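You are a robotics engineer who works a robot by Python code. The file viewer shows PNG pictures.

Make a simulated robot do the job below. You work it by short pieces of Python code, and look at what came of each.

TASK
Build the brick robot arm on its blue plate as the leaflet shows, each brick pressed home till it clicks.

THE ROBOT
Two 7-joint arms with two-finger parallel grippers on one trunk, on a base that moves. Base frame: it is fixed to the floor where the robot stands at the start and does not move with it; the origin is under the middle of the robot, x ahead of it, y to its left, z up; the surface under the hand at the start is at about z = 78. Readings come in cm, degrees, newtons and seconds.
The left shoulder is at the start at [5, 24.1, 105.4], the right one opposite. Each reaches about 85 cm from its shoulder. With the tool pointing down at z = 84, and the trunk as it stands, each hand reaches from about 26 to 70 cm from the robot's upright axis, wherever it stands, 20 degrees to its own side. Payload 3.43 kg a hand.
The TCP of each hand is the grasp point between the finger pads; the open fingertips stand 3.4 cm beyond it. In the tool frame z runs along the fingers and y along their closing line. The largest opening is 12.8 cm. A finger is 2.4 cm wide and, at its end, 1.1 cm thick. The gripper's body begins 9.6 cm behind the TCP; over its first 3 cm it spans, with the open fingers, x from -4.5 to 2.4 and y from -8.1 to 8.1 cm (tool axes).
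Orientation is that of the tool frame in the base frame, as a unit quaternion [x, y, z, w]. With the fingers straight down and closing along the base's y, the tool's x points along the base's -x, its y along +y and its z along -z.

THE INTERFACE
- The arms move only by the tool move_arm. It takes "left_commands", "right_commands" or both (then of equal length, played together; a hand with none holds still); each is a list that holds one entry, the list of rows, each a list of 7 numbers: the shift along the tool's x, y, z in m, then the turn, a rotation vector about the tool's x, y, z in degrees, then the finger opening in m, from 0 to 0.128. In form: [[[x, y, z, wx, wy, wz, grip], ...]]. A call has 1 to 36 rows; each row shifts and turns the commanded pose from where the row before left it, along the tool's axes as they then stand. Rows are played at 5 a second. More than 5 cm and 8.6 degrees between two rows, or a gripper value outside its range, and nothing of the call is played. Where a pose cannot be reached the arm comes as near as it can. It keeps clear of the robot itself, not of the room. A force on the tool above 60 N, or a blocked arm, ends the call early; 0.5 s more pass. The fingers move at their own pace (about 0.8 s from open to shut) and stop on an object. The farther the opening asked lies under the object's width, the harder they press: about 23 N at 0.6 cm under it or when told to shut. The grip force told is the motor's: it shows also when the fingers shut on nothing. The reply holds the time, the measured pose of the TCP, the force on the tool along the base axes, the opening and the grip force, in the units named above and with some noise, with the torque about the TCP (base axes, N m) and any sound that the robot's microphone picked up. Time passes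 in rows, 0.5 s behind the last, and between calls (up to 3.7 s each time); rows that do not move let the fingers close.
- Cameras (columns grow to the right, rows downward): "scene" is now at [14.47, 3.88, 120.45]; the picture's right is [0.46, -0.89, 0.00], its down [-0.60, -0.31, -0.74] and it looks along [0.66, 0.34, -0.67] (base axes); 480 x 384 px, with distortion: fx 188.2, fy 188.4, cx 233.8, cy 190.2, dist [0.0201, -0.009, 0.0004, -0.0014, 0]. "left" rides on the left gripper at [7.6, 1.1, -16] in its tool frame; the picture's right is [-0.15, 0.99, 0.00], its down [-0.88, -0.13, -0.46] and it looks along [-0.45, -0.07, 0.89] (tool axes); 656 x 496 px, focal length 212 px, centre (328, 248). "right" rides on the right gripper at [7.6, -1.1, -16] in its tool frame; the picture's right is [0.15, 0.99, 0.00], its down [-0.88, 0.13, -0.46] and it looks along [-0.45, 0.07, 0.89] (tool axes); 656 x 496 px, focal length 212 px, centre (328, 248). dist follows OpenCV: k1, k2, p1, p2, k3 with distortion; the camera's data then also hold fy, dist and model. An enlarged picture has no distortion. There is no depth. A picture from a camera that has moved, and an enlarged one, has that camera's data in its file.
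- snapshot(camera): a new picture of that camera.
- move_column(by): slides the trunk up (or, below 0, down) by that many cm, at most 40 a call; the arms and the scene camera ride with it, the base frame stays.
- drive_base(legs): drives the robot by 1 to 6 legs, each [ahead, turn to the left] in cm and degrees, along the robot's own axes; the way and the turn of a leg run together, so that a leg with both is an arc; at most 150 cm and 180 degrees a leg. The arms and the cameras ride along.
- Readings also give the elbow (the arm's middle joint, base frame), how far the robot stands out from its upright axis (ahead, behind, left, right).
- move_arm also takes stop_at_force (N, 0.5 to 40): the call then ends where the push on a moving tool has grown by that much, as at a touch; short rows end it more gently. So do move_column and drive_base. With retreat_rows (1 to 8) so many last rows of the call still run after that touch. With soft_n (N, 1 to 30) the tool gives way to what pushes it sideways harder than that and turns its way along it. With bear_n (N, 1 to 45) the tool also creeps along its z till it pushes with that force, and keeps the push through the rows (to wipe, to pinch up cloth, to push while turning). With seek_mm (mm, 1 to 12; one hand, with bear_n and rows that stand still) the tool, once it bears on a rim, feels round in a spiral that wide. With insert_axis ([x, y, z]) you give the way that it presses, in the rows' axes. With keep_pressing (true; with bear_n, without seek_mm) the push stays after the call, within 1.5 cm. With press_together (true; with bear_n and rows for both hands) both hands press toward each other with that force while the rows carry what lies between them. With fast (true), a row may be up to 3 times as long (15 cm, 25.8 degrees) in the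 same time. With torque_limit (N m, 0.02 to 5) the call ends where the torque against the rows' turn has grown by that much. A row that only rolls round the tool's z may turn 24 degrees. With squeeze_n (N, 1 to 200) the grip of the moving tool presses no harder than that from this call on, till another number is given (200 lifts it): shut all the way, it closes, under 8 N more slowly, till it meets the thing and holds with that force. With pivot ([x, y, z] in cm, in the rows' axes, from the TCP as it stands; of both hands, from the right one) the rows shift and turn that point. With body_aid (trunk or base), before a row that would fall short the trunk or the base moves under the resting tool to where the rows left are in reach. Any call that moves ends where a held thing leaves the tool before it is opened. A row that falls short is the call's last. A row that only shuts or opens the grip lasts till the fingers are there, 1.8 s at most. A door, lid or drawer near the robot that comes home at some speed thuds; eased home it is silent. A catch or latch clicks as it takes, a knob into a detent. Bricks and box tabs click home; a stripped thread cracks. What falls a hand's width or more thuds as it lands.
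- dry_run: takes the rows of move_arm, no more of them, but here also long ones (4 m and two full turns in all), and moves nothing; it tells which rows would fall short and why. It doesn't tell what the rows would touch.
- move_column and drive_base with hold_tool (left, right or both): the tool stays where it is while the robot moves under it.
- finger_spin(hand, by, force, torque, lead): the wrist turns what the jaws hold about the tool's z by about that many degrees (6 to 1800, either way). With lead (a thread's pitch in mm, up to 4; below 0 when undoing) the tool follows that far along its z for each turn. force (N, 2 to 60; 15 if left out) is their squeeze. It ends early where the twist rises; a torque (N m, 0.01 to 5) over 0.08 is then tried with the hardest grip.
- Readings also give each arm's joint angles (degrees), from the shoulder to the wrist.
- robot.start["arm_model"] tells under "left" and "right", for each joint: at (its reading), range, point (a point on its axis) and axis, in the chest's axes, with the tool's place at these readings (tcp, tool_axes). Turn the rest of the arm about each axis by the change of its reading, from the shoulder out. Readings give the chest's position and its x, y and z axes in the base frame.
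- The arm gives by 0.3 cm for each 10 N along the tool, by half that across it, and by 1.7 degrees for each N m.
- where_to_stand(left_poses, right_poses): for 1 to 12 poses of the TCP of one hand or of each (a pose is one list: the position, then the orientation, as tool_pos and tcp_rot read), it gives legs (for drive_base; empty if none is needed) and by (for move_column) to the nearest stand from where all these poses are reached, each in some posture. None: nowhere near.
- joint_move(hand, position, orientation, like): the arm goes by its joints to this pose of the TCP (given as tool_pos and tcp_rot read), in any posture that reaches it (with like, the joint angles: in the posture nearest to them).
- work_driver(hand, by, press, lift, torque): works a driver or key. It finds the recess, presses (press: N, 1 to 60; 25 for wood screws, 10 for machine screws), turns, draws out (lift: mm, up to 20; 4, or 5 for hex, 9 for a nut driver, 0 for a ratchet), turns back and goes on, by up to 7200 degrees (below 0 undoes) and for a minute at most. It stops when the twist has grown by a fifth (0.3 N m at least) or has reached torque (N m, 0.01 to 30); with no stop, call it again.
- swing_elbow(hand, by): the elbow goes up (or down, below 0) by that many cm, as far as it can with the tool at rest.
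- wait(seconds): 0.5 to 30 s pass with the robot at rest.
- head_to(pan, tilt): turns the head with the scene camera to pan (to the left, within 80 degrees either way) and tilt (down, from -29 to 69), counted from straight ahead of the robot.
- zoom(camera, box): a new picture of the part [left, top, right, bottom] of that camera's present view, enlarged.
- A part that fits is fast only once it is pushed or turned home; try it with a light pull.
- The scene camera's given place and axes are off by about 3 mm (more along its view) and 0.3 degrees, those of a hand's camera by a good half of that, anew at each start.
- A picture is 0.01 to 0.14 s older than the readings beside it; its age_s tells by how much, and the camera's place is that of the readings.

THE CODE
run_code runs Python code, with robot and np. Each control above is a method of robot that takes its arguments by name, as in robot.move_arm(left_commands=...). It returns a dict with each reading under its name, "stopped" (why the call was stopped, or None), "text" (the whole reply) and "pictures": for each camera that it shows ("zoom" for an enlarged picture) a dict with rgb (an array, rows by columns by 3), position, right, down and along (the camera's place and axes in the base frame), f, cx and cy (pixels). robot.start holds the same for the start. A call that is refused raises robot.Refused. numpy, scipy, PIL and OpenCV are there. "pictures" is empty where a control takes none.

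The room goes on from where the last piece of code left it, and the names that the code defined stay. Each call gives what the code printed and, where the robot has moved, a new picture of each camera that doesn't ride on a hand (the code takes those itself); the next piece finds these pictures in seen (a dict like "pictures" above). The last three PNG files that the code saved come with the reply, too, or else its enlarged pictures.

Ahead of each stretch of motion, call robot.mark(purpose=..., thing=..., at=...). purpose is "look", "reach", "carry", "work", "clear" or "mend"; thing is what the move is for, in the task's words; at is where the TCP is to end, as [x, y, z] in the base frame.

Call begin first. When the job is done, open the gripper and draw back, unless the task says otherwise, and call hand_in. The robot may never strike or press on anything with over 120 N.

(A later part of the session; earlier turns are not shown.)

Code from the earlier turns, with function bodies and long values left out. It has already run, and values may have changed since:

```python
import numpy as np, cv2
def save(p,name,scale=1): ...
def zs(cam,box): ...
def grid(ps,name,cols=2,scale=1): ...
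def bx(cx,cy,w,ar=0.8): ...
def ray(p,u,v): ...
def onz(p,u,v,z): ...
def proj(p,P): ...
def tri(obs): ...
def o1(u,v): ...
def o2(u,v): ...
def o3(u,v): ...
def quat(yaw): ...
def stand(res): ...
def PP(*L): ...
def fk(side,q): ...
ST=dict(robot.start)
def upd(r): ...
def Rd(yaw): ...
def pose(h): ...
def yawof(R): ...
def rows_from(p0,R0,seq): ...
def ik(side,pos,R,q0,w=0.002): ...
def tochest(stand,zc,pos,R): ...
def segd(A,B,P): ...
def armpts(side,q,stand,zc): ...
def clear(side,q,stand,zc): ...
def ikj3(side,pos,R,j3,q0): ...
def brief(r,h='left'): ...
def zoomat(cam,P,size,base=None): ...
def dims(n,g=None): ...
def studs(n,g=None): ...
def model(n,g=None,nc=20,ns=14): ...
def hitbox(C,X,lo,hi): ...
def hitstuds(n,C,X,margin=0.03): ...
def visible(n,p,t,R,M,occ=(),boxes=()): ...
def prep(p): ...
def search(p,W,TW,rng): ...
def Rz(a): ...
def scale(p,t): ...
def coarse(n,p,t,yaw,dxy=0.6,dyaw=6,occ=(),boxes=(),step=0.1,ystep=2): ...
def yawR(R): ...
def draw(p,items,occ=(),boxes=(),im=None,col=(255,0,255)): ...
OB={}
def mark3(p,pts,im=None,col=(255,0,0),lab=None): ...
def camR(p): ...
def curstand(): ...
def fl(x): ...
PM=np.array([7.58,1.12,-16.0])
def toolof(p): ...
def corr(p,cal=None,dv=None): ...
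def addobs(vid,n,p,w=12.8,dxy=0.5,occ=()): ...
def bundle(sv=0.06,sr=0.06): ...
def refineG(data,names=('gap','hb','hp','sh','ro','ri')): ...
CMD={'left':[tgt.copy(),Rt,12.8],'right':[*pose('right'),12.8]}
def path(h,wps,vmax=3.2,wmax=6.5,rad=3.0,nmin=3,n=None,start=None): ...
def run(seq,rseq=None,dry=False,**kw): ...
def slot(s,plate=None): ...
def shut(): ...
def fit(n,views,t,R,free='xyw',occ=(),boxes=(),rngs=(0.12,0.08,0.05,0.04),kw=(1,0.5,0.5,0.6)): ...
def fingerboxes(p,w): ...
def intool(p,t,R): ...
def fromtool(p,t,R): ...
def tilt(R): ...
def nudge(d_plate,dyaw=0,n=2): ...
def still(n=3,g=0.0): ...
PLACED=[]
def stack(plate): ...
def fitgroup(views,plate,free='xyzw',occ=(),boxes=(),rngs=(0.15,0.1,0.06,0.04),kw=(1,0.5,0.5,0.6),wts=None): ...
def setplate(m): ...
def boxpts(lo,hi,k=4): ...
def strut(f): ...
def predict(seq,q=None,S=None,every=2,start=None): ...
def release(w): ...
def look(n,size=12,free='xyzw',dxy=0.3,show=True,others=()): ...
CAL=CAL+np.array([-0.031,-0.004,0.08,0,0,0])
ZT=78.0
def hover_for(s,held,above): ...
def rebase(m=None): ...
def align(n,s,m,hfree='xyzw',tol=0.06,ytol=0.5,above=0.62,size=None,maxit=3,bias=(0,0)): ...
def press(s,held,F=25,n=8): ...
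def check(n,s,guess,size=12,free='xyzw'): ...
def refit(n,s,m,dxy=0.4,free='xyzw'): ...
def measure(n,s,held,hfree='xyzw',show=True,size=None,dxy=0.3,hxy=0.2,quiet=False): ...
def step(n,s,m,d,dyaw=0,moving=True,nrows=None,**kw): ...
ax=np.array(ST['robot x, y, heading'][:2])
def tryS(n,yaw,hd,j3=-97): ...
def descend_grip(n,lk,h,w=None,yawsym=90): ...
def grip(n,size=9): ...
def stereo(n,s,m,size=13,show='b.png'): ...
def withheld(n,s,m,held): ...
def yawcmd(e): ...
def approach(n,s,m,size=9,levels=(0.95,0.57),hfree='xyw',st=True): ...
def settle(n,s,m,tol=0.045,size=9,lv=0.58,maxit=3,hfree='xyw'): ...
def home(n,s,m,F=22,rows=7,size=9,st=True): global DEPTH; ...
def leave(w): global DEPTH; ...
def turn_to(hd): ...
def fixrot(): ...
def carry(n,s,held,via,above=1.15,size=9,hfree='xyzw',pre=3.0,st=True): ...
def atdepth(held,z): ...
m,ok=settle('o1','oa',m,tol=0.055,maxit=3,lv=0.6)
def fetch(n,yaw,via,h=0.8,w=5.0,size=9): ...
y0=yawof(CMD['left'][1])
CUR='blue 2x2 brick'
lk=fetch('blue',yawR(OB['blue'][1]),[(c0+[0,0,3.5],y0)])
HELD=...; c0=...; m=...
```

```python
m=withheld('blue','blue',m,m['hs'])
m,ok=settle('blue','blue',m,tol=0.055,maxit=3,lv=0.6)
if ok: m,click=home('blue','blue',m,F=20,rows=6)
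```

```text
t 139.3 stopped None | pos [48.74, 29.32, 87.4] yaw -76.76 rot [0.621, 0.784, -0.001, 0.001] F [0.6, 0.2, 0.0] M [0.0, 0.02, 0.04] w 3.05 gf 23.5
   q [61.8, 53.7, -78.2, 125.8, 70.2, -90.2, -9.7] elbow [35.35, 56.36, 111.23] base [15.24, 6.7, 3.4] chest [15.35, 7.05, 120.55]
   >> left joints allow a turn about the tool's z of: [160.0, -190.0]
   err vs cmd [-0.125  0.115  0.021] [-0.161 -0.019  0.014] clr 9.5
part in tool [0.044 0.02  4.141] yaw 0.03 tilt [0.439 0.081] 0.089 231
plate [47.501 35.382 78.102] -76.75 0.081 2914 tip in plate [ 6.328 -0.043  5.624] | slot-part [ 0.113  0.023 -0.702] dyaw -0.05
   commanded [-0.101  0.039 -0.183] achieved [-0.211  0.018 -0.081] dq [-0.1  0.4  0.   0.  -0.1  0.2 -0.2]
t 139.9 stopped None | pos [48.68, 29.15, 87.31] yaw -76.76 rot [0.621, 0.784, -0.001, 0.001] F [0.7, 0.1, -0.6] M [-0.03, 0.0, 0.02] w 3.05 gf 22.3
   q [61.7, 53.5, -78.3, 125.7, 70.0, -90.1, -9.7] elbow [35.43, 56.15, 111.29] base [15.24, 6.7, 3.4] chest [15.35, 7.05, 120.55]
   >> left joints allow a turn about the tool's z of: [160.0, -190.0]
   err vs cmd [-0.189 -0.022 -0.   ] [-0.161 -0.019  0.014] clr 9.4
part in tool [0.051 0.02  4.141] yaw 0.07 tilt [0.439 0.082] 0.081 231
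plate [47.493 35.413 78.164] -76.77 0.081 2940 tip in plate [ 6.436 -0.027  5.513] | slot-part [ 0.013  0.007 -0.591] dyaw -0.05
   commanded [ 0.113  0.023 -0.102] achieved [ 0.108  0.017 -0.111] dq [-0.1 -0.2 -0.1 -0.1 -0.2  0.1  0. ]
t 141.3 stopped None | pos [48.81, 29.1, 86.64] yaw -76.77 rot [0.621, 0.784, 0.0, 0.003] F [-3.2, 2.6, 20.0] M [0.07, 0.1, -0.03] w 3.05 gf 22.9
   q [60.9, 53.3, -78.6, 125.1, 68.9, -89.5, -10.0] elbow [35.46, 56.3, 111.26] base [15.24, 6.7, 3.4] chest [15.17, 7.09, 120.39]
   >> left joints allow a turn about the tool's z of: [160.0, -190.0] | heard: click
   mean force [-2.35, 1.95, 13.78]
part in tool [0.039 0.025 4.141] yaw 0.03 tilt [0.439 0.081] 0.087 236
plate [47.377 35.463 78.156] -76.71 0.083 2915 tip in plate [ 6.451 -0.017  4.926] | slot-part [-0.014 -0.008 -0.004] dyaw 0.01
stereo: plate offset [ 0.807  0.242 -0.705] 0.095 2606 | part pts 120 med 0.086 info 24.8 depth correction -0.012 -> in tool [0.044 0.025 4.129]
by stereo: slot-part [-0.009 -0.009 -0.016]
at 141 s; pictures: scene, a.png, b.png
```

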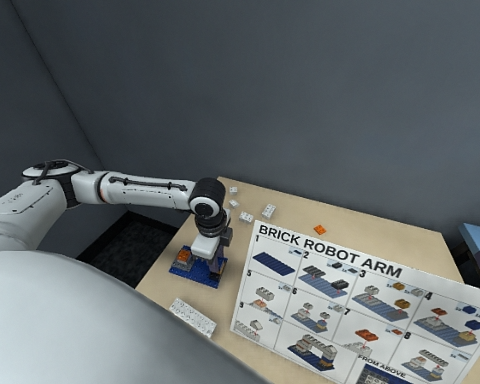

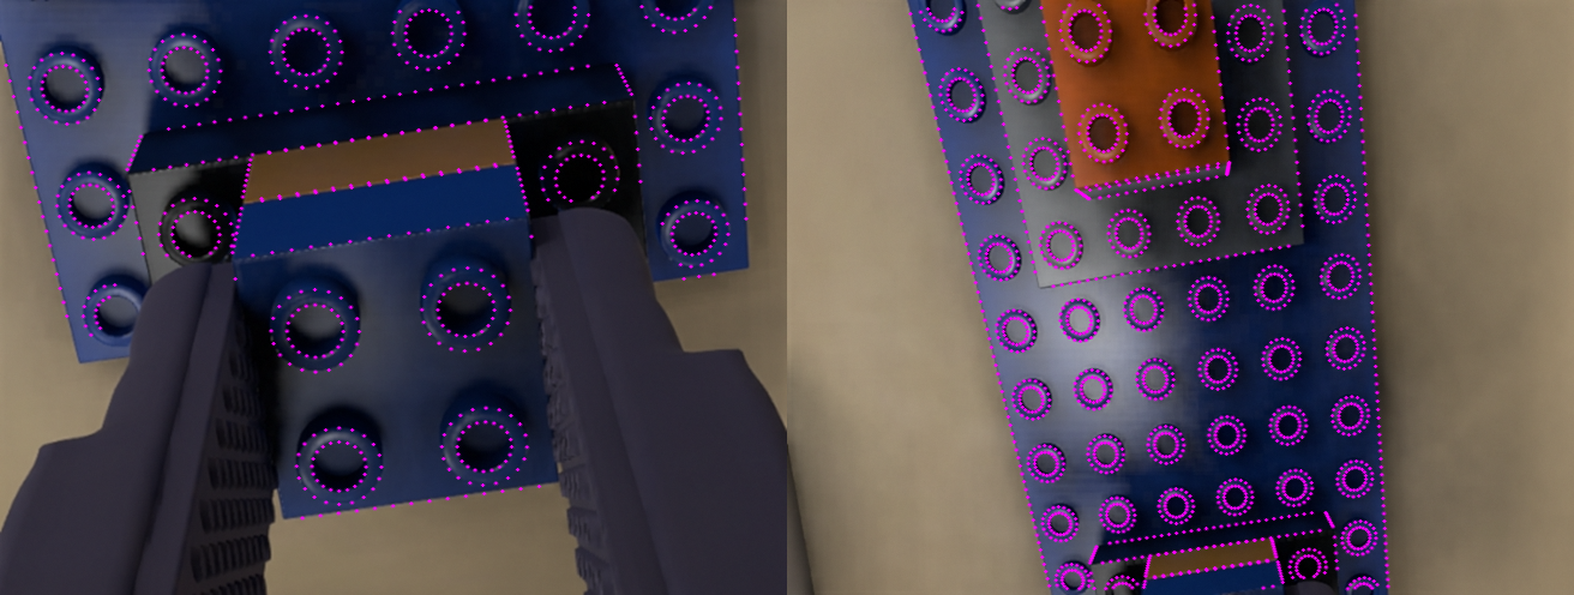

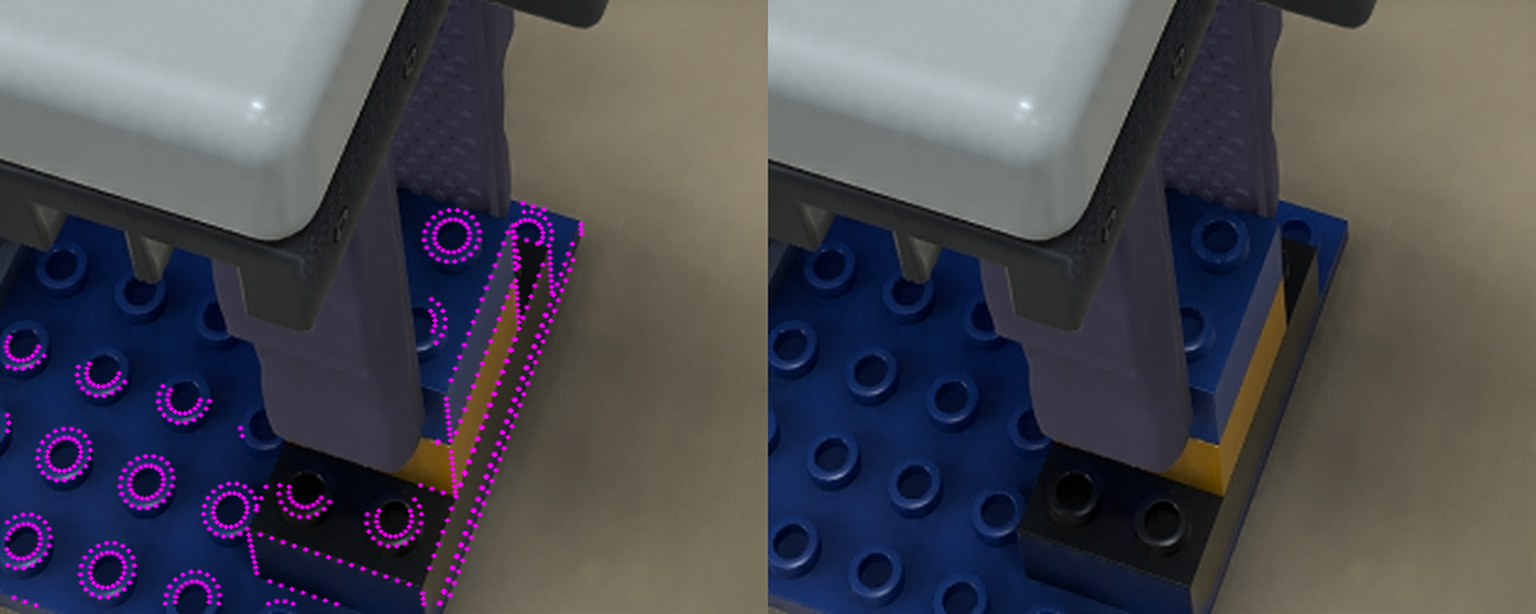

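```python
PLACED.append(('blue','blue'))
def fetch(n,yaw,via,h=0.8,w=5.0,size=9,off=0.0):
    gR=Rd(yaw); e=np.r_[OB[n][0][:2],ZT+3.4+h]-gR.apply([off,0,0])
    seq=path('left',[(p,Rd(a),w) for p,a in via]+[(e+[0,0,4.5],gR,w),(e,gR,w)],rad=2.5); print(len(seq)); predict(seq)
    dr=run(seq,dry=True)
    if 'every row' not in dr: print(dr); return None
    robot.mark(purpose='reach',thing=CUR,at=fl(e))
    r=run(seq); lk=look(n,size,dxy=0.45); rebase(lk); OB[n]=(lk['t'],lk['R'])
    t=(lk['fixed'][0]+lk['free'][0])/2
    if abs(t[0]-off)>0.3 or abs(t[1])>0.35 or not 0.55<t[2]-3.385<1.15:
        for k in('fixed','free'): lk[k]=(lk[k][0]-[off,0,0],lk[k][1])
        descend_grip(n,lk,h)
    return grip(n,size)
c0=leave(4.8); y0=yawof(CMD['left'][1])
CUR='white 2x3 brick'
lk=fetch('wC',yawR(OB['wC'][1])-180,[(c0+[0,0,3.3],y0)],off=-0.8,size=10)
if lk and 2.9<ST['left_width']<3.3:
    c0=CMD['left'][0].copy(); HELD=((lk['free'][0]+lk['fixed'][0])/2,lk['free'][1])
    m=carry('wC','wC',HELD,[(c0+[-0.5,0.3,7],-85)],above=1.0,size=10)
```

```text
t 143.0 stopped None | pos [48.92, 29.17, 86.68] yaw -76.84 rot [0.621, 0.783, -0.001, 0.001] F [0.3, -0.1, -0.1] M [0.01, 0.0, 0.01] w 4.78 gf 0.0
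   q [61.0, 53.3, -78.5, 125.2, 69.2, -89.5, -10.0] elbow [35.46, 56.3, 111.26] base [15.24, 6.7, 3.4] chest [15.22, 7.13, 120.58]
   >> left joints allow a turn about the tool's z of: [160.0, -190.0]
12
  min clearance upper-arm axis 26.7, forearm axis 11.3, hand surface 4.9 end q [ 69.  27. -78.  61.  72. -82. -56.] elbow [ 45.  45. 111.]
t 145.8 stopped None | pos [71.42, 32.15, 82.26] yaw -86.03 rot [0.682, 0.731, 0.0, 0.002] F [0.2, 0.3, 0.2] M [0.02, -0.01, -0.03] w 4.98 gf 0.1
   q [68.3, 27.6, -77.7, 62.3, 72.2, -82.6, -55.5] elbow [44.48, 45.63, 110.0] base [15.24, 6.7, 3.4] chest [15.37, 7.07, 120.37]
   >> left joints allow a turn about the tool's z of: [110.0, -230.0]
   err vs cmd [0.051 0.018 0.06 ] [-0.156 -0.168 -0.102] clr 19.2
tool by pic [71.326 32.202 82.321] -85.92
  z fixed wC [71.312 31.418 78.015] 94.06 0.041 366 in tool [-0.763 -0.078  4.309] yaw 179.98
  z free  wC [71.311 31.405 77.988] 94.05 0.042 366 in tool [-0.775 -0.079  4.337] yaw 179.97
t 146.9 stopped None | pos [71.42, 32.13, 82.26] yaw -86.03 rot [0.682, 0.731, 0.001, 0.002] F [0.4, 0.6, 0.0] M [0.0, 0.04, -0.02] w 3.07 gf 23.0
   q [68.3, 27.7, -77.7, 62.4, 72.2, -82.6, -55.5] elbow [44.48, 45.63, 110.0] base [15.24, 6.7, 3.4] chest [15.37, 7.06, 120.37]
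   >> left joints allow a turn about the tool's z of: [110.0, -230.0]
   err vs cmd [ 0.047 -0.046 -0.031] [-0.072 -0.246 -0.102] clr 19.3
tool by pic [71.319 32.188 82.318] -85.93
  z fixed wC [71.41  31.423 78.015] 94.4 0.041 323 in tool [-0.752  0.025  4.306] yaw -179.67
  z free  wC [71.41  31.419 78.007] 94.4 0.04 323 in tool [-0.756  0.024  4.314] yaw -179.67
14
  min clearance upper-arm axis 27.2, forearm axis 19.2, hand surface 11.9 end q [ 59.  76. -77. 128.  73. -81. -27.] elbow [ 26.  61. 116.]
t 150.2 stopped None | pos [46.24, 40.15, 87.08] yaw -77.09 rot [0.623, 0.782, -0.001, 0.001] F [0.5, -0.3, 0.0] M [-0.01, 0.0, -0.01] w 3.07 gf 23.3
   q [58.6, 75.7, -76.6, 128.1, 73.7, -81.2, -27.6] elbow [25.52, 61.38, 115.74] base [15.24, 6.7, 3.4] chest [15.38, 7.06, 120.36]
   >> left joints allow a turn about the tool's z of: [140.0, -200.0]
   err vs cmd [-0.024  0.064 -0.085] [-0.161 -0.018 -0.05 ] clr 20.6
part in tool [-0.739  0.021  4.269] yaw -179.70 tilt [0.232 0.158] 0.044 322
plate [47.543 35.478 78.115] -76.77 0.074 1771 tip in plate [-4.774 -0.089  5.396] | slot-part [ 0.032  0.074 -0.99 ] dyaw 0.05
stereo: plate offset [ 0.686  0.223 -0.65 ] 0.084 3600 | part pts 281 med 0.066 info 100.9 depth correction 0.026 -> in tool [-0.75   0.02   4.295]
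by stereo: slot-part [ 0.021  0.075 -0.965]
at 150 s; pictures: scene, a.png, b.png
```

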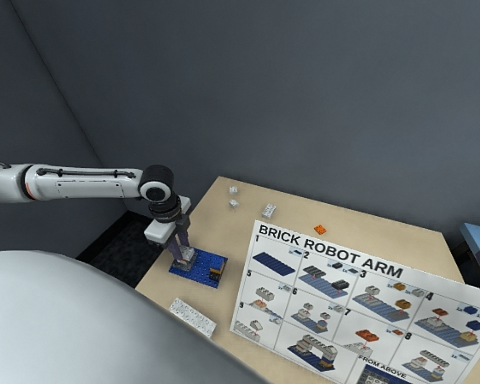

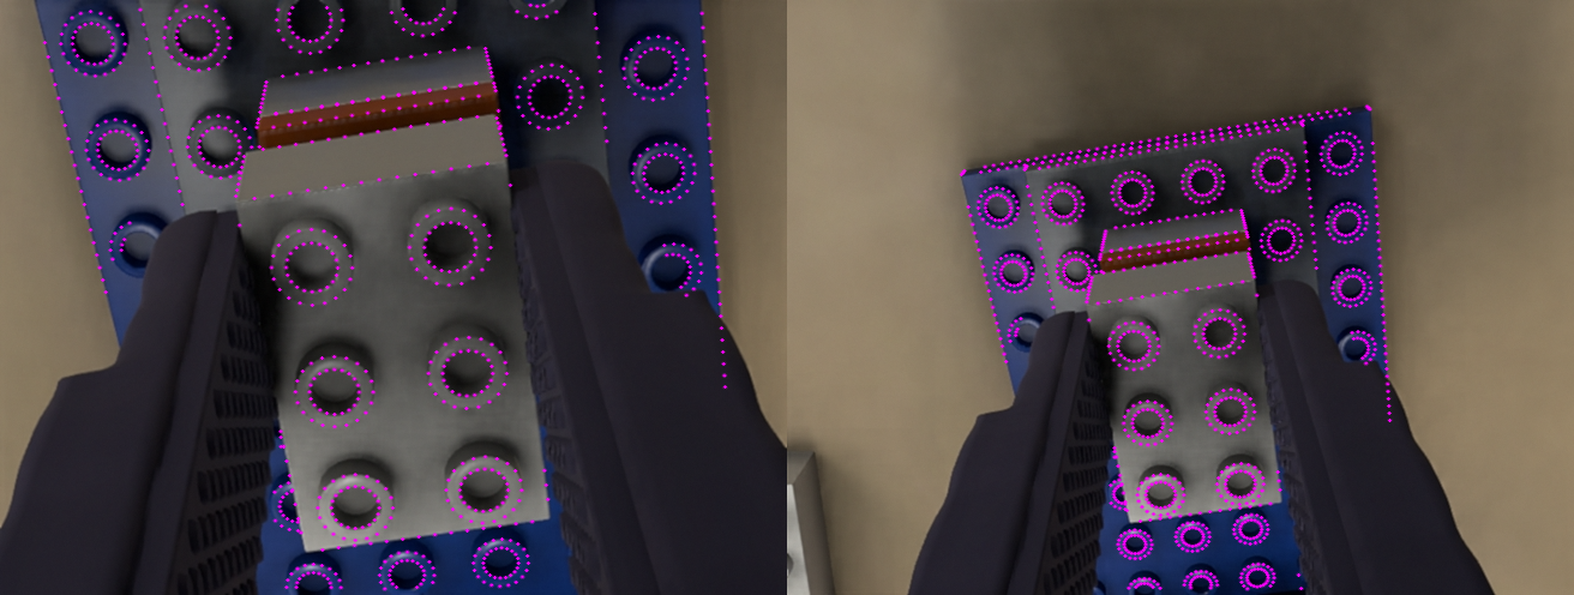

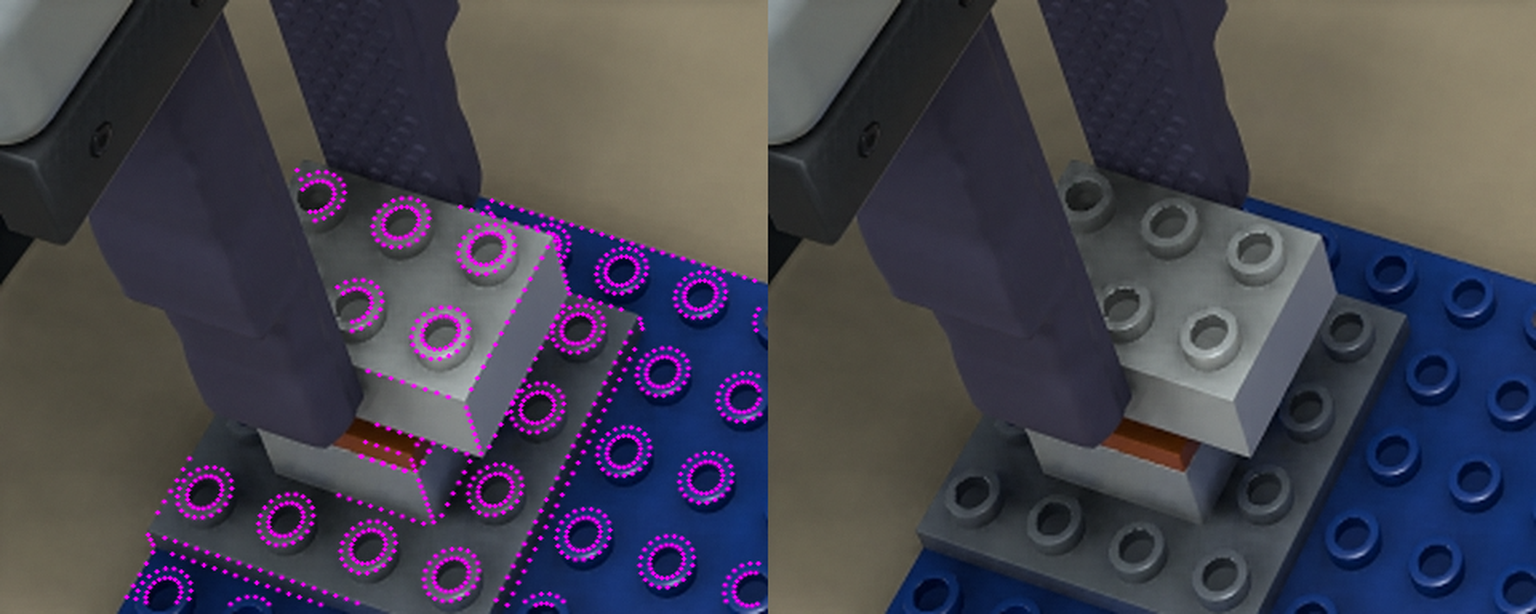

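```python
m=withheld('wC','wC',m,m['hs'])
m,ok=settle('wC','wC',m,tol=0.055,maxit=3,lv=0.6,size=10)
if ok: m,click=home('wC','wC',m,F=20,rows=6,size=10)
```

```text
t 151.0 stopped None | pos [46.32, 40.07, 86.77] yaw -77.09 rot [0.623, 0.782, -0.001, 0.003] F [0.0, -0.3, -0.5] M [-0.05, 0.02, 0.03] w 3.07 gf 22.6
   q [58.2, 75.5, -76.8, 127.7, 73.2, -80.7, -27.8] elbow [25.76, 61.35, 115.84] base [15.24, 6.7, 3.4] chest [15.37, 7.06, 120.36]
   >> left joints allow a turn about the tool's z of: [140.0, -200.0]
   err vs cmd [-0.063 -0.064 -0.011] [-0.304 -0.198 -0.05 ] clr 20.6
part in tool [-0.755  0.021  4.295] yaw -179.72 tilt [0.232 0.158] 0.052 314
plate [47.562 35.516 78.085] -76.84 0.077 1765 tip in plate [-4.802 -0.017  5.047] | slot-part [ 0.044  0.001 -0.615] dyaw 0.04
   commanded [ 0.021  0.075 -0.365] achieved [-0.028  0.072 -0.349] dq [-0.4 -0.2 -0.2 -0.4 -0.5  0.5 -0.2]
t 152.3 stopped None | pos [46.44, 40.04, 86.14] yaw -77.09 rot [0.623, 0.782, -0.001, 0.001] F [-3.5, 1.5, 19.9] M [-0.01, 0.15, 0.04] w 3.07 gf 23.5
   q [57.3, 74.9, -77.1, 127.1, 72.1, -80.0, -27.7] elbow [25.85, 61.46, 115.28] base [15.24, 6.7, 3.4] chest [15.14, 7.07, 120.32]
   >> left joints allow a turn about the tool's z of: [140.0, -200.0] | heard: click
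   mean force [-2.51, 1.37, 13.15]
part in tool [-0.756  0.02   4.295] yaw -179.74 tilt [0.232 0.158] 0.05 318
plate [47.48  35.356 78.088] -76.57 0.081 1733 tip in plate [-4.74  -0.005  4.424] | slot-part [-0.018 -0.008  0.009] dyaw 0.20
stereo: plate offset [ 0.765  0.376 -0.636] 0.077 3597 | part pts 281 med 0.073 info 93.1 depth correction -0.014 -> in tool [-0.75   0.02   4.281]
by stereo: slot-part [-0.012 -0.009 -0.004]
at 152 s; pictures: scene, a.png, b.png
```

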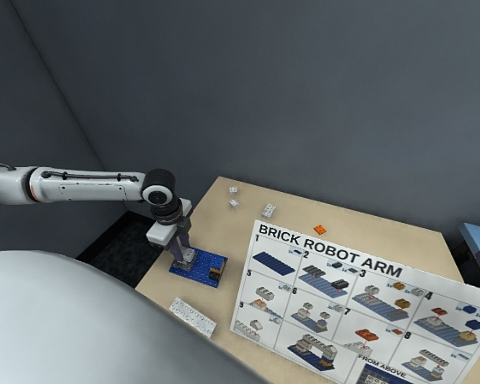

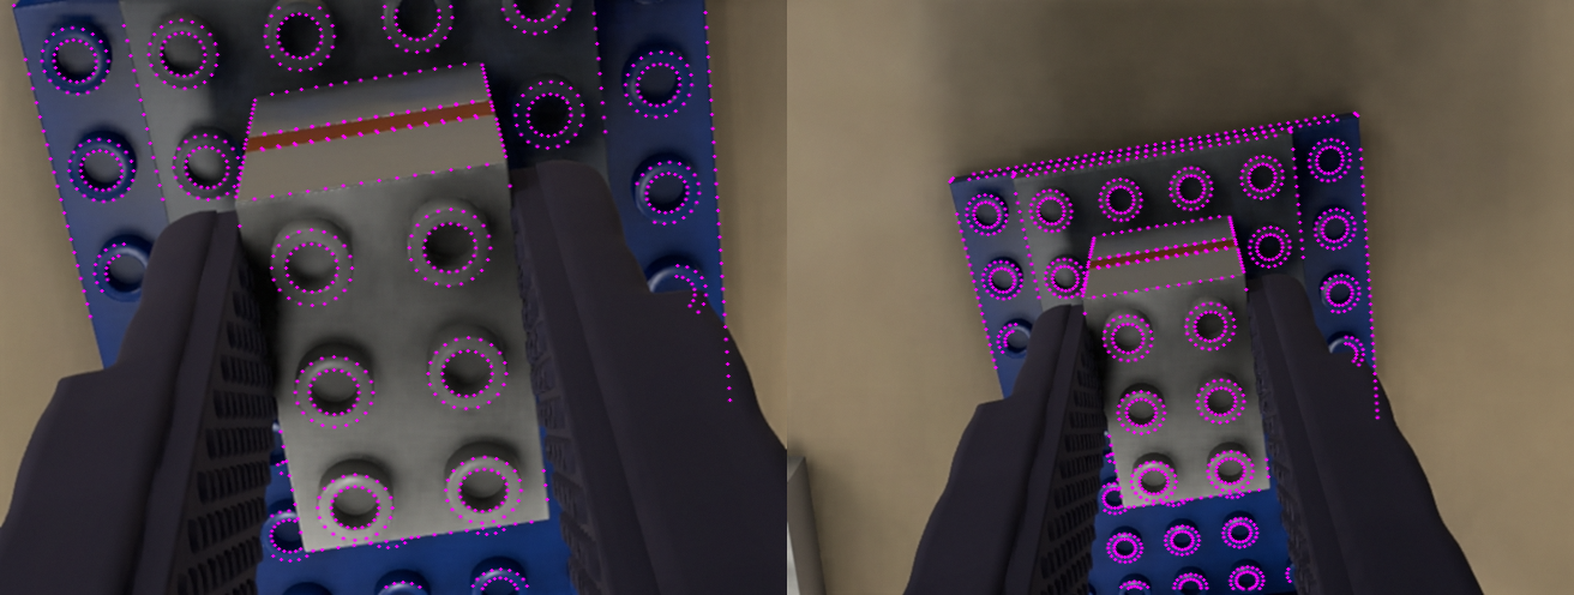

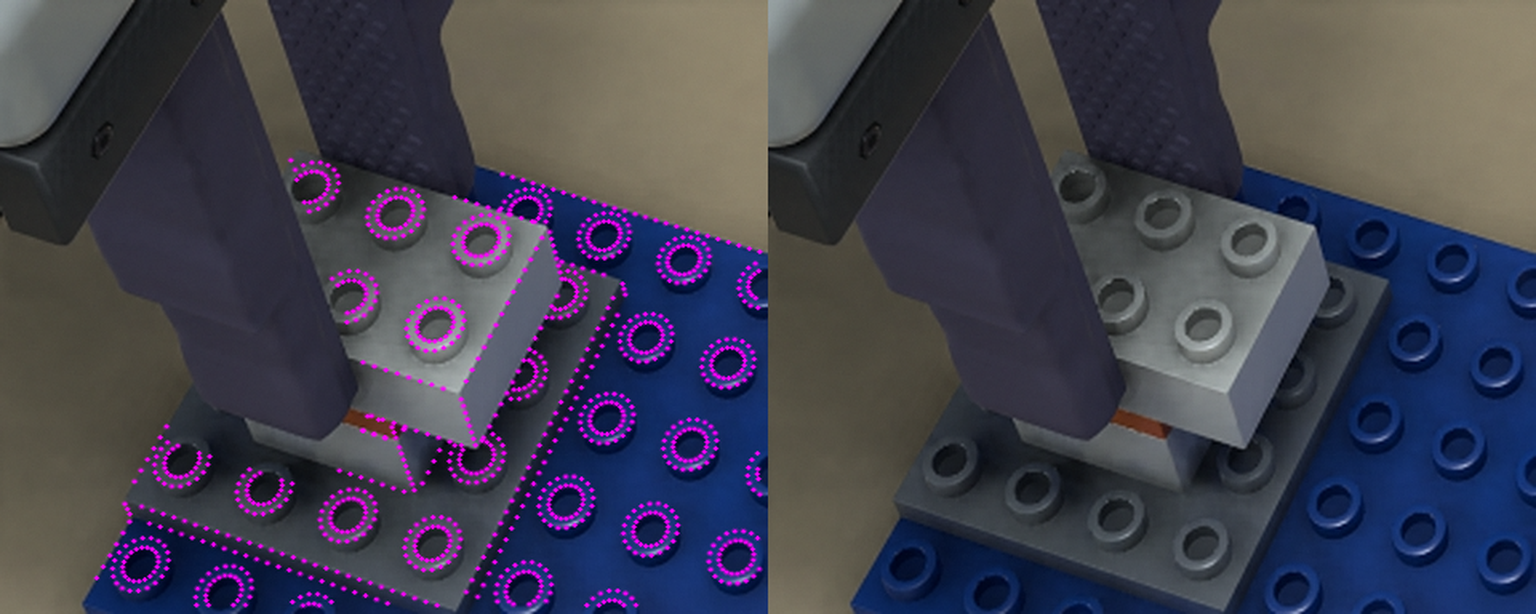

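```python
PLACED.append(('wC','wC'))
c0=leave(4.8); R0=CMD['left'][1]
CUR='white 2x2 brick'; mid=np.array([66,41.5,89.5])
robot.mark(purpose='reach',thing=CUR,at=fl(np.r_[OB['wA'][0][:2],82.2]))
seq=path('left',[(c0+[0,0,3.5],R0,4.8),(mid,Rd(-66),5)],rad=2.5); print(len(seq)); q=predict(seq); predict([(mid,Rd(-66),5)],q=q,S=(*ax,-17))
r=run(seq)
r=turn_to(-17); rebase(); fixrot()
lk=fetch('wA',yawR(OB['wA'][1])-90,[],off=-0.35)
```

```text
t 154.0 stopped None | pos [46.51, 40.16, 86.18] yaw -77.09 rot [0.623, 0.782, -0.001, 0.001] F [0.1, 0.1, 0.4] M [0.01, 0.02, 0.0] w 4.75 gf 0.1
   q [57.4, 75.0, -77.0, 127.2, 72.2, -80.1, -27.7] elbow [25.85, 61.46, 115.28] base [15.24, 6.7, 3.4] chest [15.2, 7.2, 120.44]
   >> left joints allow a turn about the tool's z of: [140.0, -200.0]
10
  min clearance upper-arm axis 35.1, forearm axis 21.3, hand surface 15.8 end q [ 71.  47. -74.  81.  77. -90. -37.] elbow [ 39.  54. 114.]
  min clearance upper-arm axis 30.8, forearm axis 26.4, hand surface 17.6 end q [ 65.  84. -76. 102.  85. -79. -31.] elbow [ 41.  57. 119.]
t 156.4 stopped None | pos [65.94, 41.48, 89.55] yaw -66.24 rot [0.546, 0.837, 0.002, 0.0] F [0.3, -0.2, 0.7] M [-0.03, -0.01, 0.0] w 4.94 gf 0.0
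   q [69.8, 47.8, -72.4, 82.5, 76.3, -90.4, -37.0] elbow [38.88, 54.48, 113.63] base [15.24, 6.7, 3.4] chest [15.31, 7.06, 120.65]
   >> left joints allow a turn about the tool's z of: [130.0, -210.0]
   err vs cmd [-0.06 -0.02  0.05] [ 0.192 -0.125 -0.235] clr 24.8
t 160.1 stopped None | pos [65.62, 41.95, 89.62] yaw -65.92 rot [0.544, 0.839, -0.001, 0.002] F [0.0, 0.6, -0.8] M [-0.01, 0.01, -0.01] w 4.94 gf 0.0
   q [57.3, 84.9, -68.5, 102.3, 85.1, -79.6, -31.7] elbow [39.99, 56.78, 118.65] base [15.34, 7.63, -16.6] chest [15.31, 7.06, 120.65]
   tool vs cmd [-0.38  0.45  0.12] [-0.221 -0.13   0.082] right [43.37, -26.36, 118.49]
9
  min clearance upper-arm axis 23.0, forearm axis 24.9, hand surface 18.4 end q [ 66.  49. -70.  38.  79. -78. -54.] elbow [ 53.  44. 112.]
t 162.4 stopped None | pos [81.76, 44.14, 82.21] yaw -58.05 rot [0.485, 0.874, -0.003, 0.002] F [-0.2, -0.6, -0.1] M [-0.04, 0.01, -0.02] w 4.94 gf 0.0
   q [63.8, 49.3, -65.6, 39.1, 76.8, -79.4, -54.0] elbow [52.23, 44.51, 111.66] base [15.34, 7.63, -16.6] chest [15.31, 7.07, 120.65]
   >> left joints allow a turn about the tool's z of: [120.0, -220.0]
   err vs cmd [-0.263  0.055  0.01 ] [-0.412 -0.033  0.212] clr 23.2
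tool by pic [81.905 44.033 82.364] -58.06
  z fixed wA [82.118 43.633 78.015] 31.22 0.115 267 in tool [-0.429 -0.014  4.352] yaw 89.28
  z free  wA [82.069 43.721 78.237] 31.66 0.046 267 in tool [-0.33  -0.01   4.129] yaw 89.72
t 163.4 stopped None | pos [81.76, 44.13, 82.18] yaw -58.05 rot [0.485, 0.874, -0.003, 0.002] F [0.3, 0.0, 0.2] M [0.01, 0.01, -0.06] w 3.06 gf 23.1
   q [63.7, 49.3, -65.6, 39.2, 76.8, -79.4, -53.9] elbow [52.28, 44.42, 111.73] base [15.34, 7.63, -16.6] chest [15.31, 7.06, 120.65]
   >> left joints allow a turn about the tool's z of: [120.0, -220.0]
   err vs cmd [-0.072  0.044 -0.107] [-0.412 -0.033  0.212] clr 23.2
tool by pic [81.889 44.022 82.331] -58.06
  z fixed wA [82.12  43.634 78.015] 31.88 0.088 215 in tool [-0.43   0.004  4.318] yaw 89.93
  z free  wA [82.082 43.735 78.231] 31.73 0.051 219 in tool [-0.325  0.024  4.101] yaw 89.79
at 163 s; pictures: scene, a.png
```

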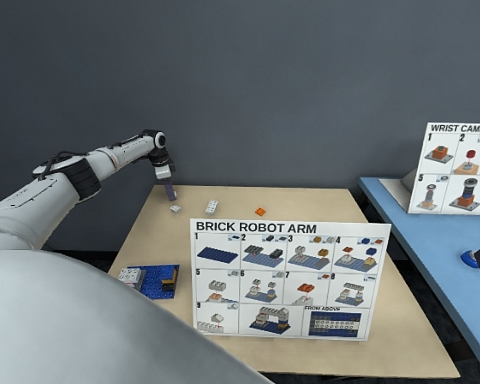

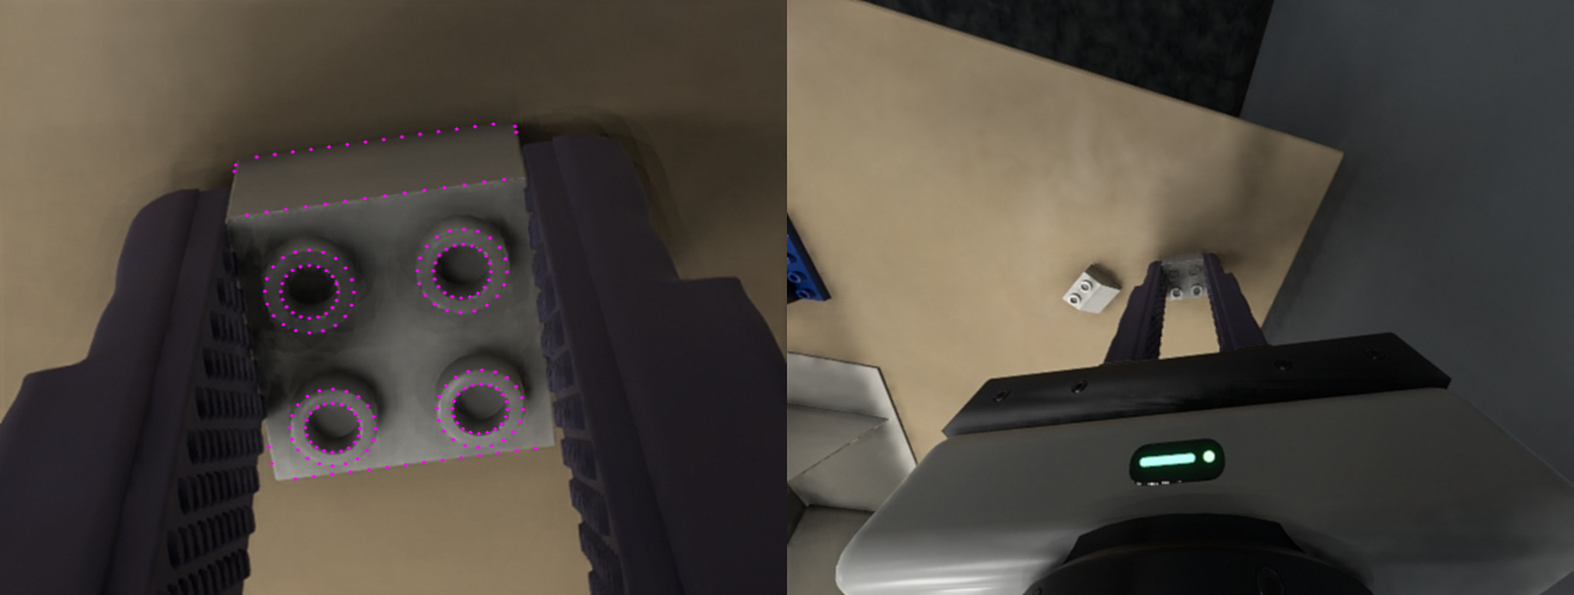

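```python
c0=CMD['left'][0].copy(); HELD=lk['free']; mid=np.array([65,41.5,90.5]); gR=CMD['left'][1]
robot.mark(purpose='carry',thing=CUR,at=fl(slot('w2')[0]+[0,0,4.1]))
seq=path('left',[(c0+[-0.3,0,5],gR,0),(mid,Rd(-66),0)],rad=2.5); r=run(seq)
r=turn_to(3); rebase(); fixrot()
m=carry('wA','w2',HELD,[],above=1.05,pre=2.5)
```

```text
t 165.7 stopped None | pos [65.2, 41.54, 90.38] yaw -65.50 rot [0.541, 0.841, -0.003, -0.001] F [0.5, 0.7, 0.2] M [-0.01, 0.0, 0.01] w 3.06 gf 22.6
   q [56.5, 85.2, -66.1, 104.0, 85.3, -81.4, -30.3] elbow [40.08, 57.01, 118.61] base [15.34, 7.63, -16.6] chest [15.26, 7.03, 120.53]
   >> left joints allow a turn about the tool's z of: [140.0, -200.0]
   err vs cmd [ 0.2   0.04 -0.12] [-0.226  0.283  0.495] clr 24.5
t 169.3 stopped None | pos [65.18, 41.28, 90.48] yaw -65.76 rot [0.543, 0.84, -0.001, 0.004] F [-0.4, -0.1, -0.4] M [-0.03, 0.02, -0.01] w 3.06 gf 23.3
   q [67.1, 49.7, -67.9, 85.6, 75.3, -92.6, -35.8] elbow [38.12, 54.96, 113.04] base [15.34, 6.97, 2.5] chest [15.36, 7.06, 120.57]
   tool vs cmd [ 0.18 -0.22 -0.02] [-0.346 -0.322  0.24 ] right [52.87, -15.1, 118.49]
10
  min clearance upper-arm axis 35.6, forearm axis 21.0, hand surface 14.8 end q [ 56.  75. -70. 130.  75. -85. -24.] elbow [ 27.  61. 115.]
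t 171.6 stopped None | pos [46.76, 38.85, 88.61] yaw -75.87 rot [0.615, 0.789, -0.003, 0.001] F [-0.5, -0.2, -0.5] M [0.0, 0.0, 0.0] w 3.06 gf 23.0
   q [53.3, 74.0, -67.8, 129.4, 74.3, -85.6, -24.6] elbow [26.52, 60.94, 114.8] base [15.34, 6.97, 2.5] chest [15.36, 7.05, 120.57]
   >> left joints allow a turn about the tool's z of: [140.0, -200.0]
   err vs cmd [ 0.124  0.071 -0.316] [-0.341  0.122  0.486] clr 19.1
part in tool [-0.341  0.02   4.112] yaw 89.77 tilt [ 0.282 -0.177] 0.052 216
plate [47.651 35.445 78.044] -76.57 0.087 1982 tip in plate [-3.433 -0.068  6.982] | slot-part [-0.111  0.044 -0.813] dyaw -0.55
stereo: plate offset [ 0.732  0.287 -0.575] 0.076 3627 | part pts 190 med 0.121 info 56.4 depth correction -0.016 -> in tool [-0.335  0.02   4.096]
by stereo: slot-part [-0.105  0.044 -0.828]
at 172 s; pictures: scene, a.png, b.png
```

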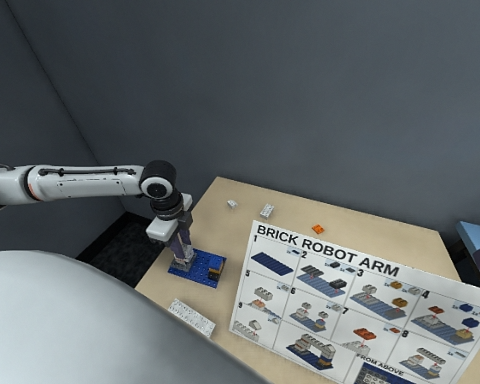

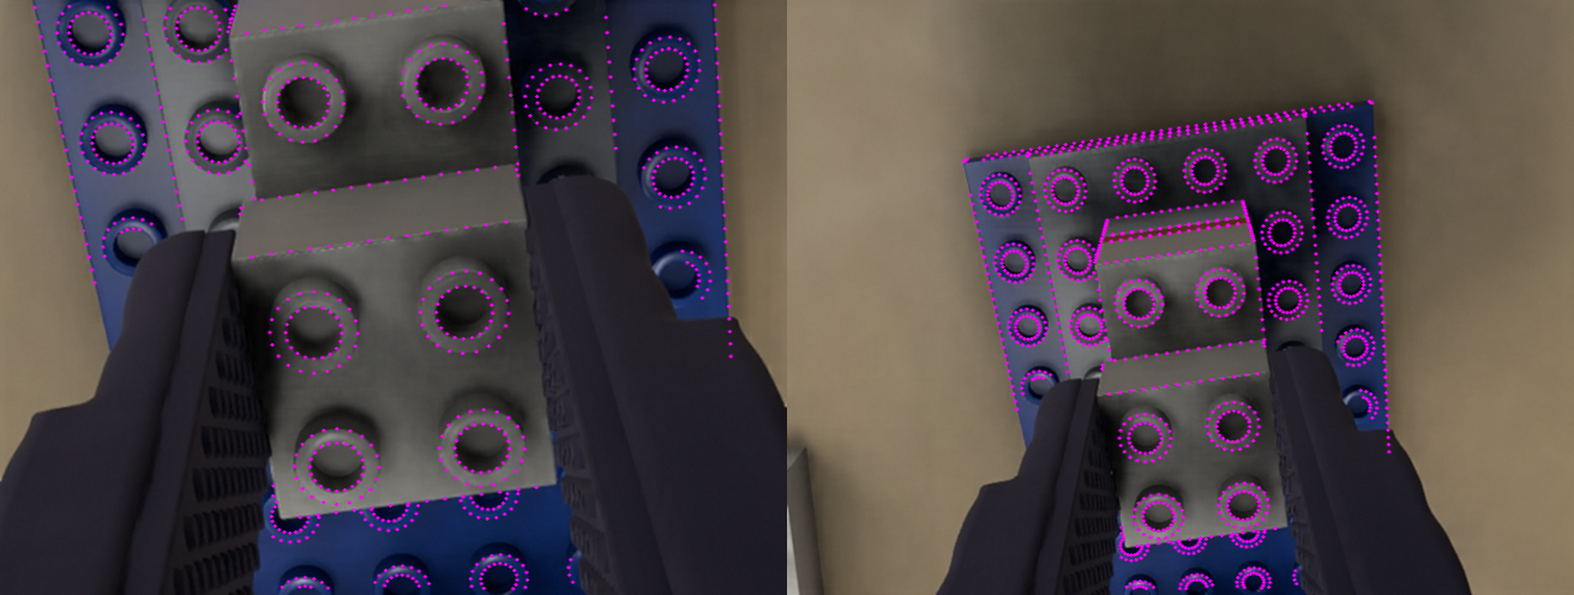

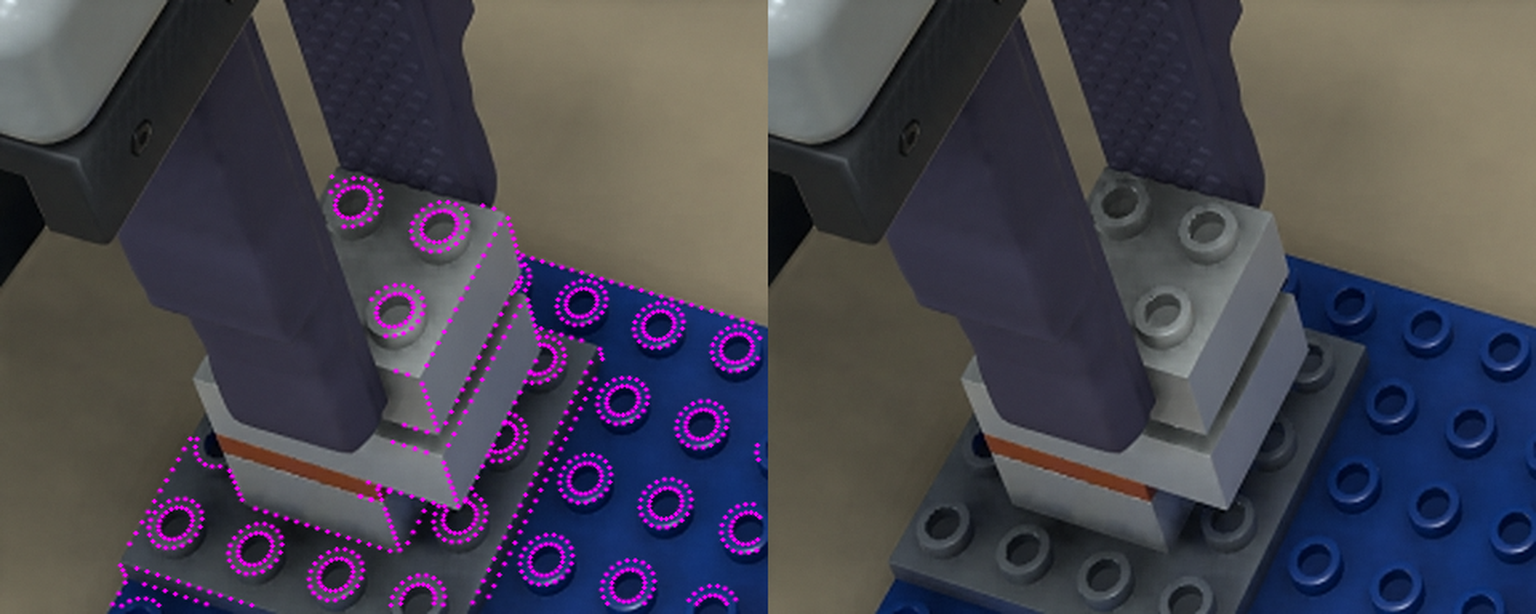

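```python
m=withheld('wA','w2',m,m['hs'])
m,ok=settle('wA','w2',m,tol=0.055,maxit=3,lv=0.6)
if ok: m,click=home('wA','w2',m,F=16,rows=7)
```

```text
t 172.4 stopped None | pos [46.82, 38.91, 88.69] yaw -76.44 rot [0.619, 0.786, -0.003, 0.001] F [-0.2, -0.2, -0.8] M [0.02, -0.01, 0.01] w 3.06 gf 22.7
   q [53.1, 74.1, -67.8, 129.1, 74.3, -85.3, -25.5] elbow [26.26, 61.07, 115.24] base [15.34, 6.97, 2.5] chest [15.36, 7.05, 120.57]
   >> left joints allow a turn about the tool's z of: [140.0, -200.0]
   err vs cmd [ 0.028 -0.022  0.25 ] [-0.34   0.124  0.361] clr 19.2
part in tool [-0.341  0.022  4.096] yaw 89.75 tilt [ 0.282 -0.177] 0.06 222
plate [47.692 35.431 78.12 ] -76.64 0.084 1951 tip in plate [-3.572 -0.005  6.853] | slot-part [ 0.029 -0.018 -0.699] dyaw -0.01
   commanded [-0.105  0.044 -0.228] achieved [-0.14   0.063 -0.13 ] dq [-0.2  0.1  0.  -0.3  0.   0.3 -0.9]
t 174.1 stopped None | pos [46.73, 38.94, 87.86] yaw -76.44 rot [0.619, 0.786, -0.002, 0.001] F [-2.4, 1.1, 18.0] M [0.01, 0.2, -0.01] w 3.06 gf 23.6
   q [52.2, 73.7, -68.3, 128.4, 73.1, -84.5, -25.6] elbow [26.47, 61.32, 115.26] base [15.34, 6.97, 2.5] chest [15.31, 7.01, 120.53]
   >> left joints allow a turn about the tool's z of: [140.0, -200.0] | heard: click
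   mean force [-1.38, 1.03, 11.39]
part in tool [-0.343  0.023  4.096] yaw 89.86 tilt [ 0.283 -0.177] 0.046 212
plate [47.648 35.565 78.07 ] -76.63 0.081 2056 tip in plate [-3.512 -0.016  6.144] | slot-part [-0.033 -0.009  0.01 ] dyaw -0.12
stereo: plate offset [ 0.747  0.211 -0.619] 0.088 3615 | part pts 192 med 0.089 info 52.3 depth correction -0.017 -> in tool [-0.336  0.024  4.079]
by stereo: slot-part [-0.026 -0.009 -0.007]
at 174 s; pictures: scene, a.png, b.png
```

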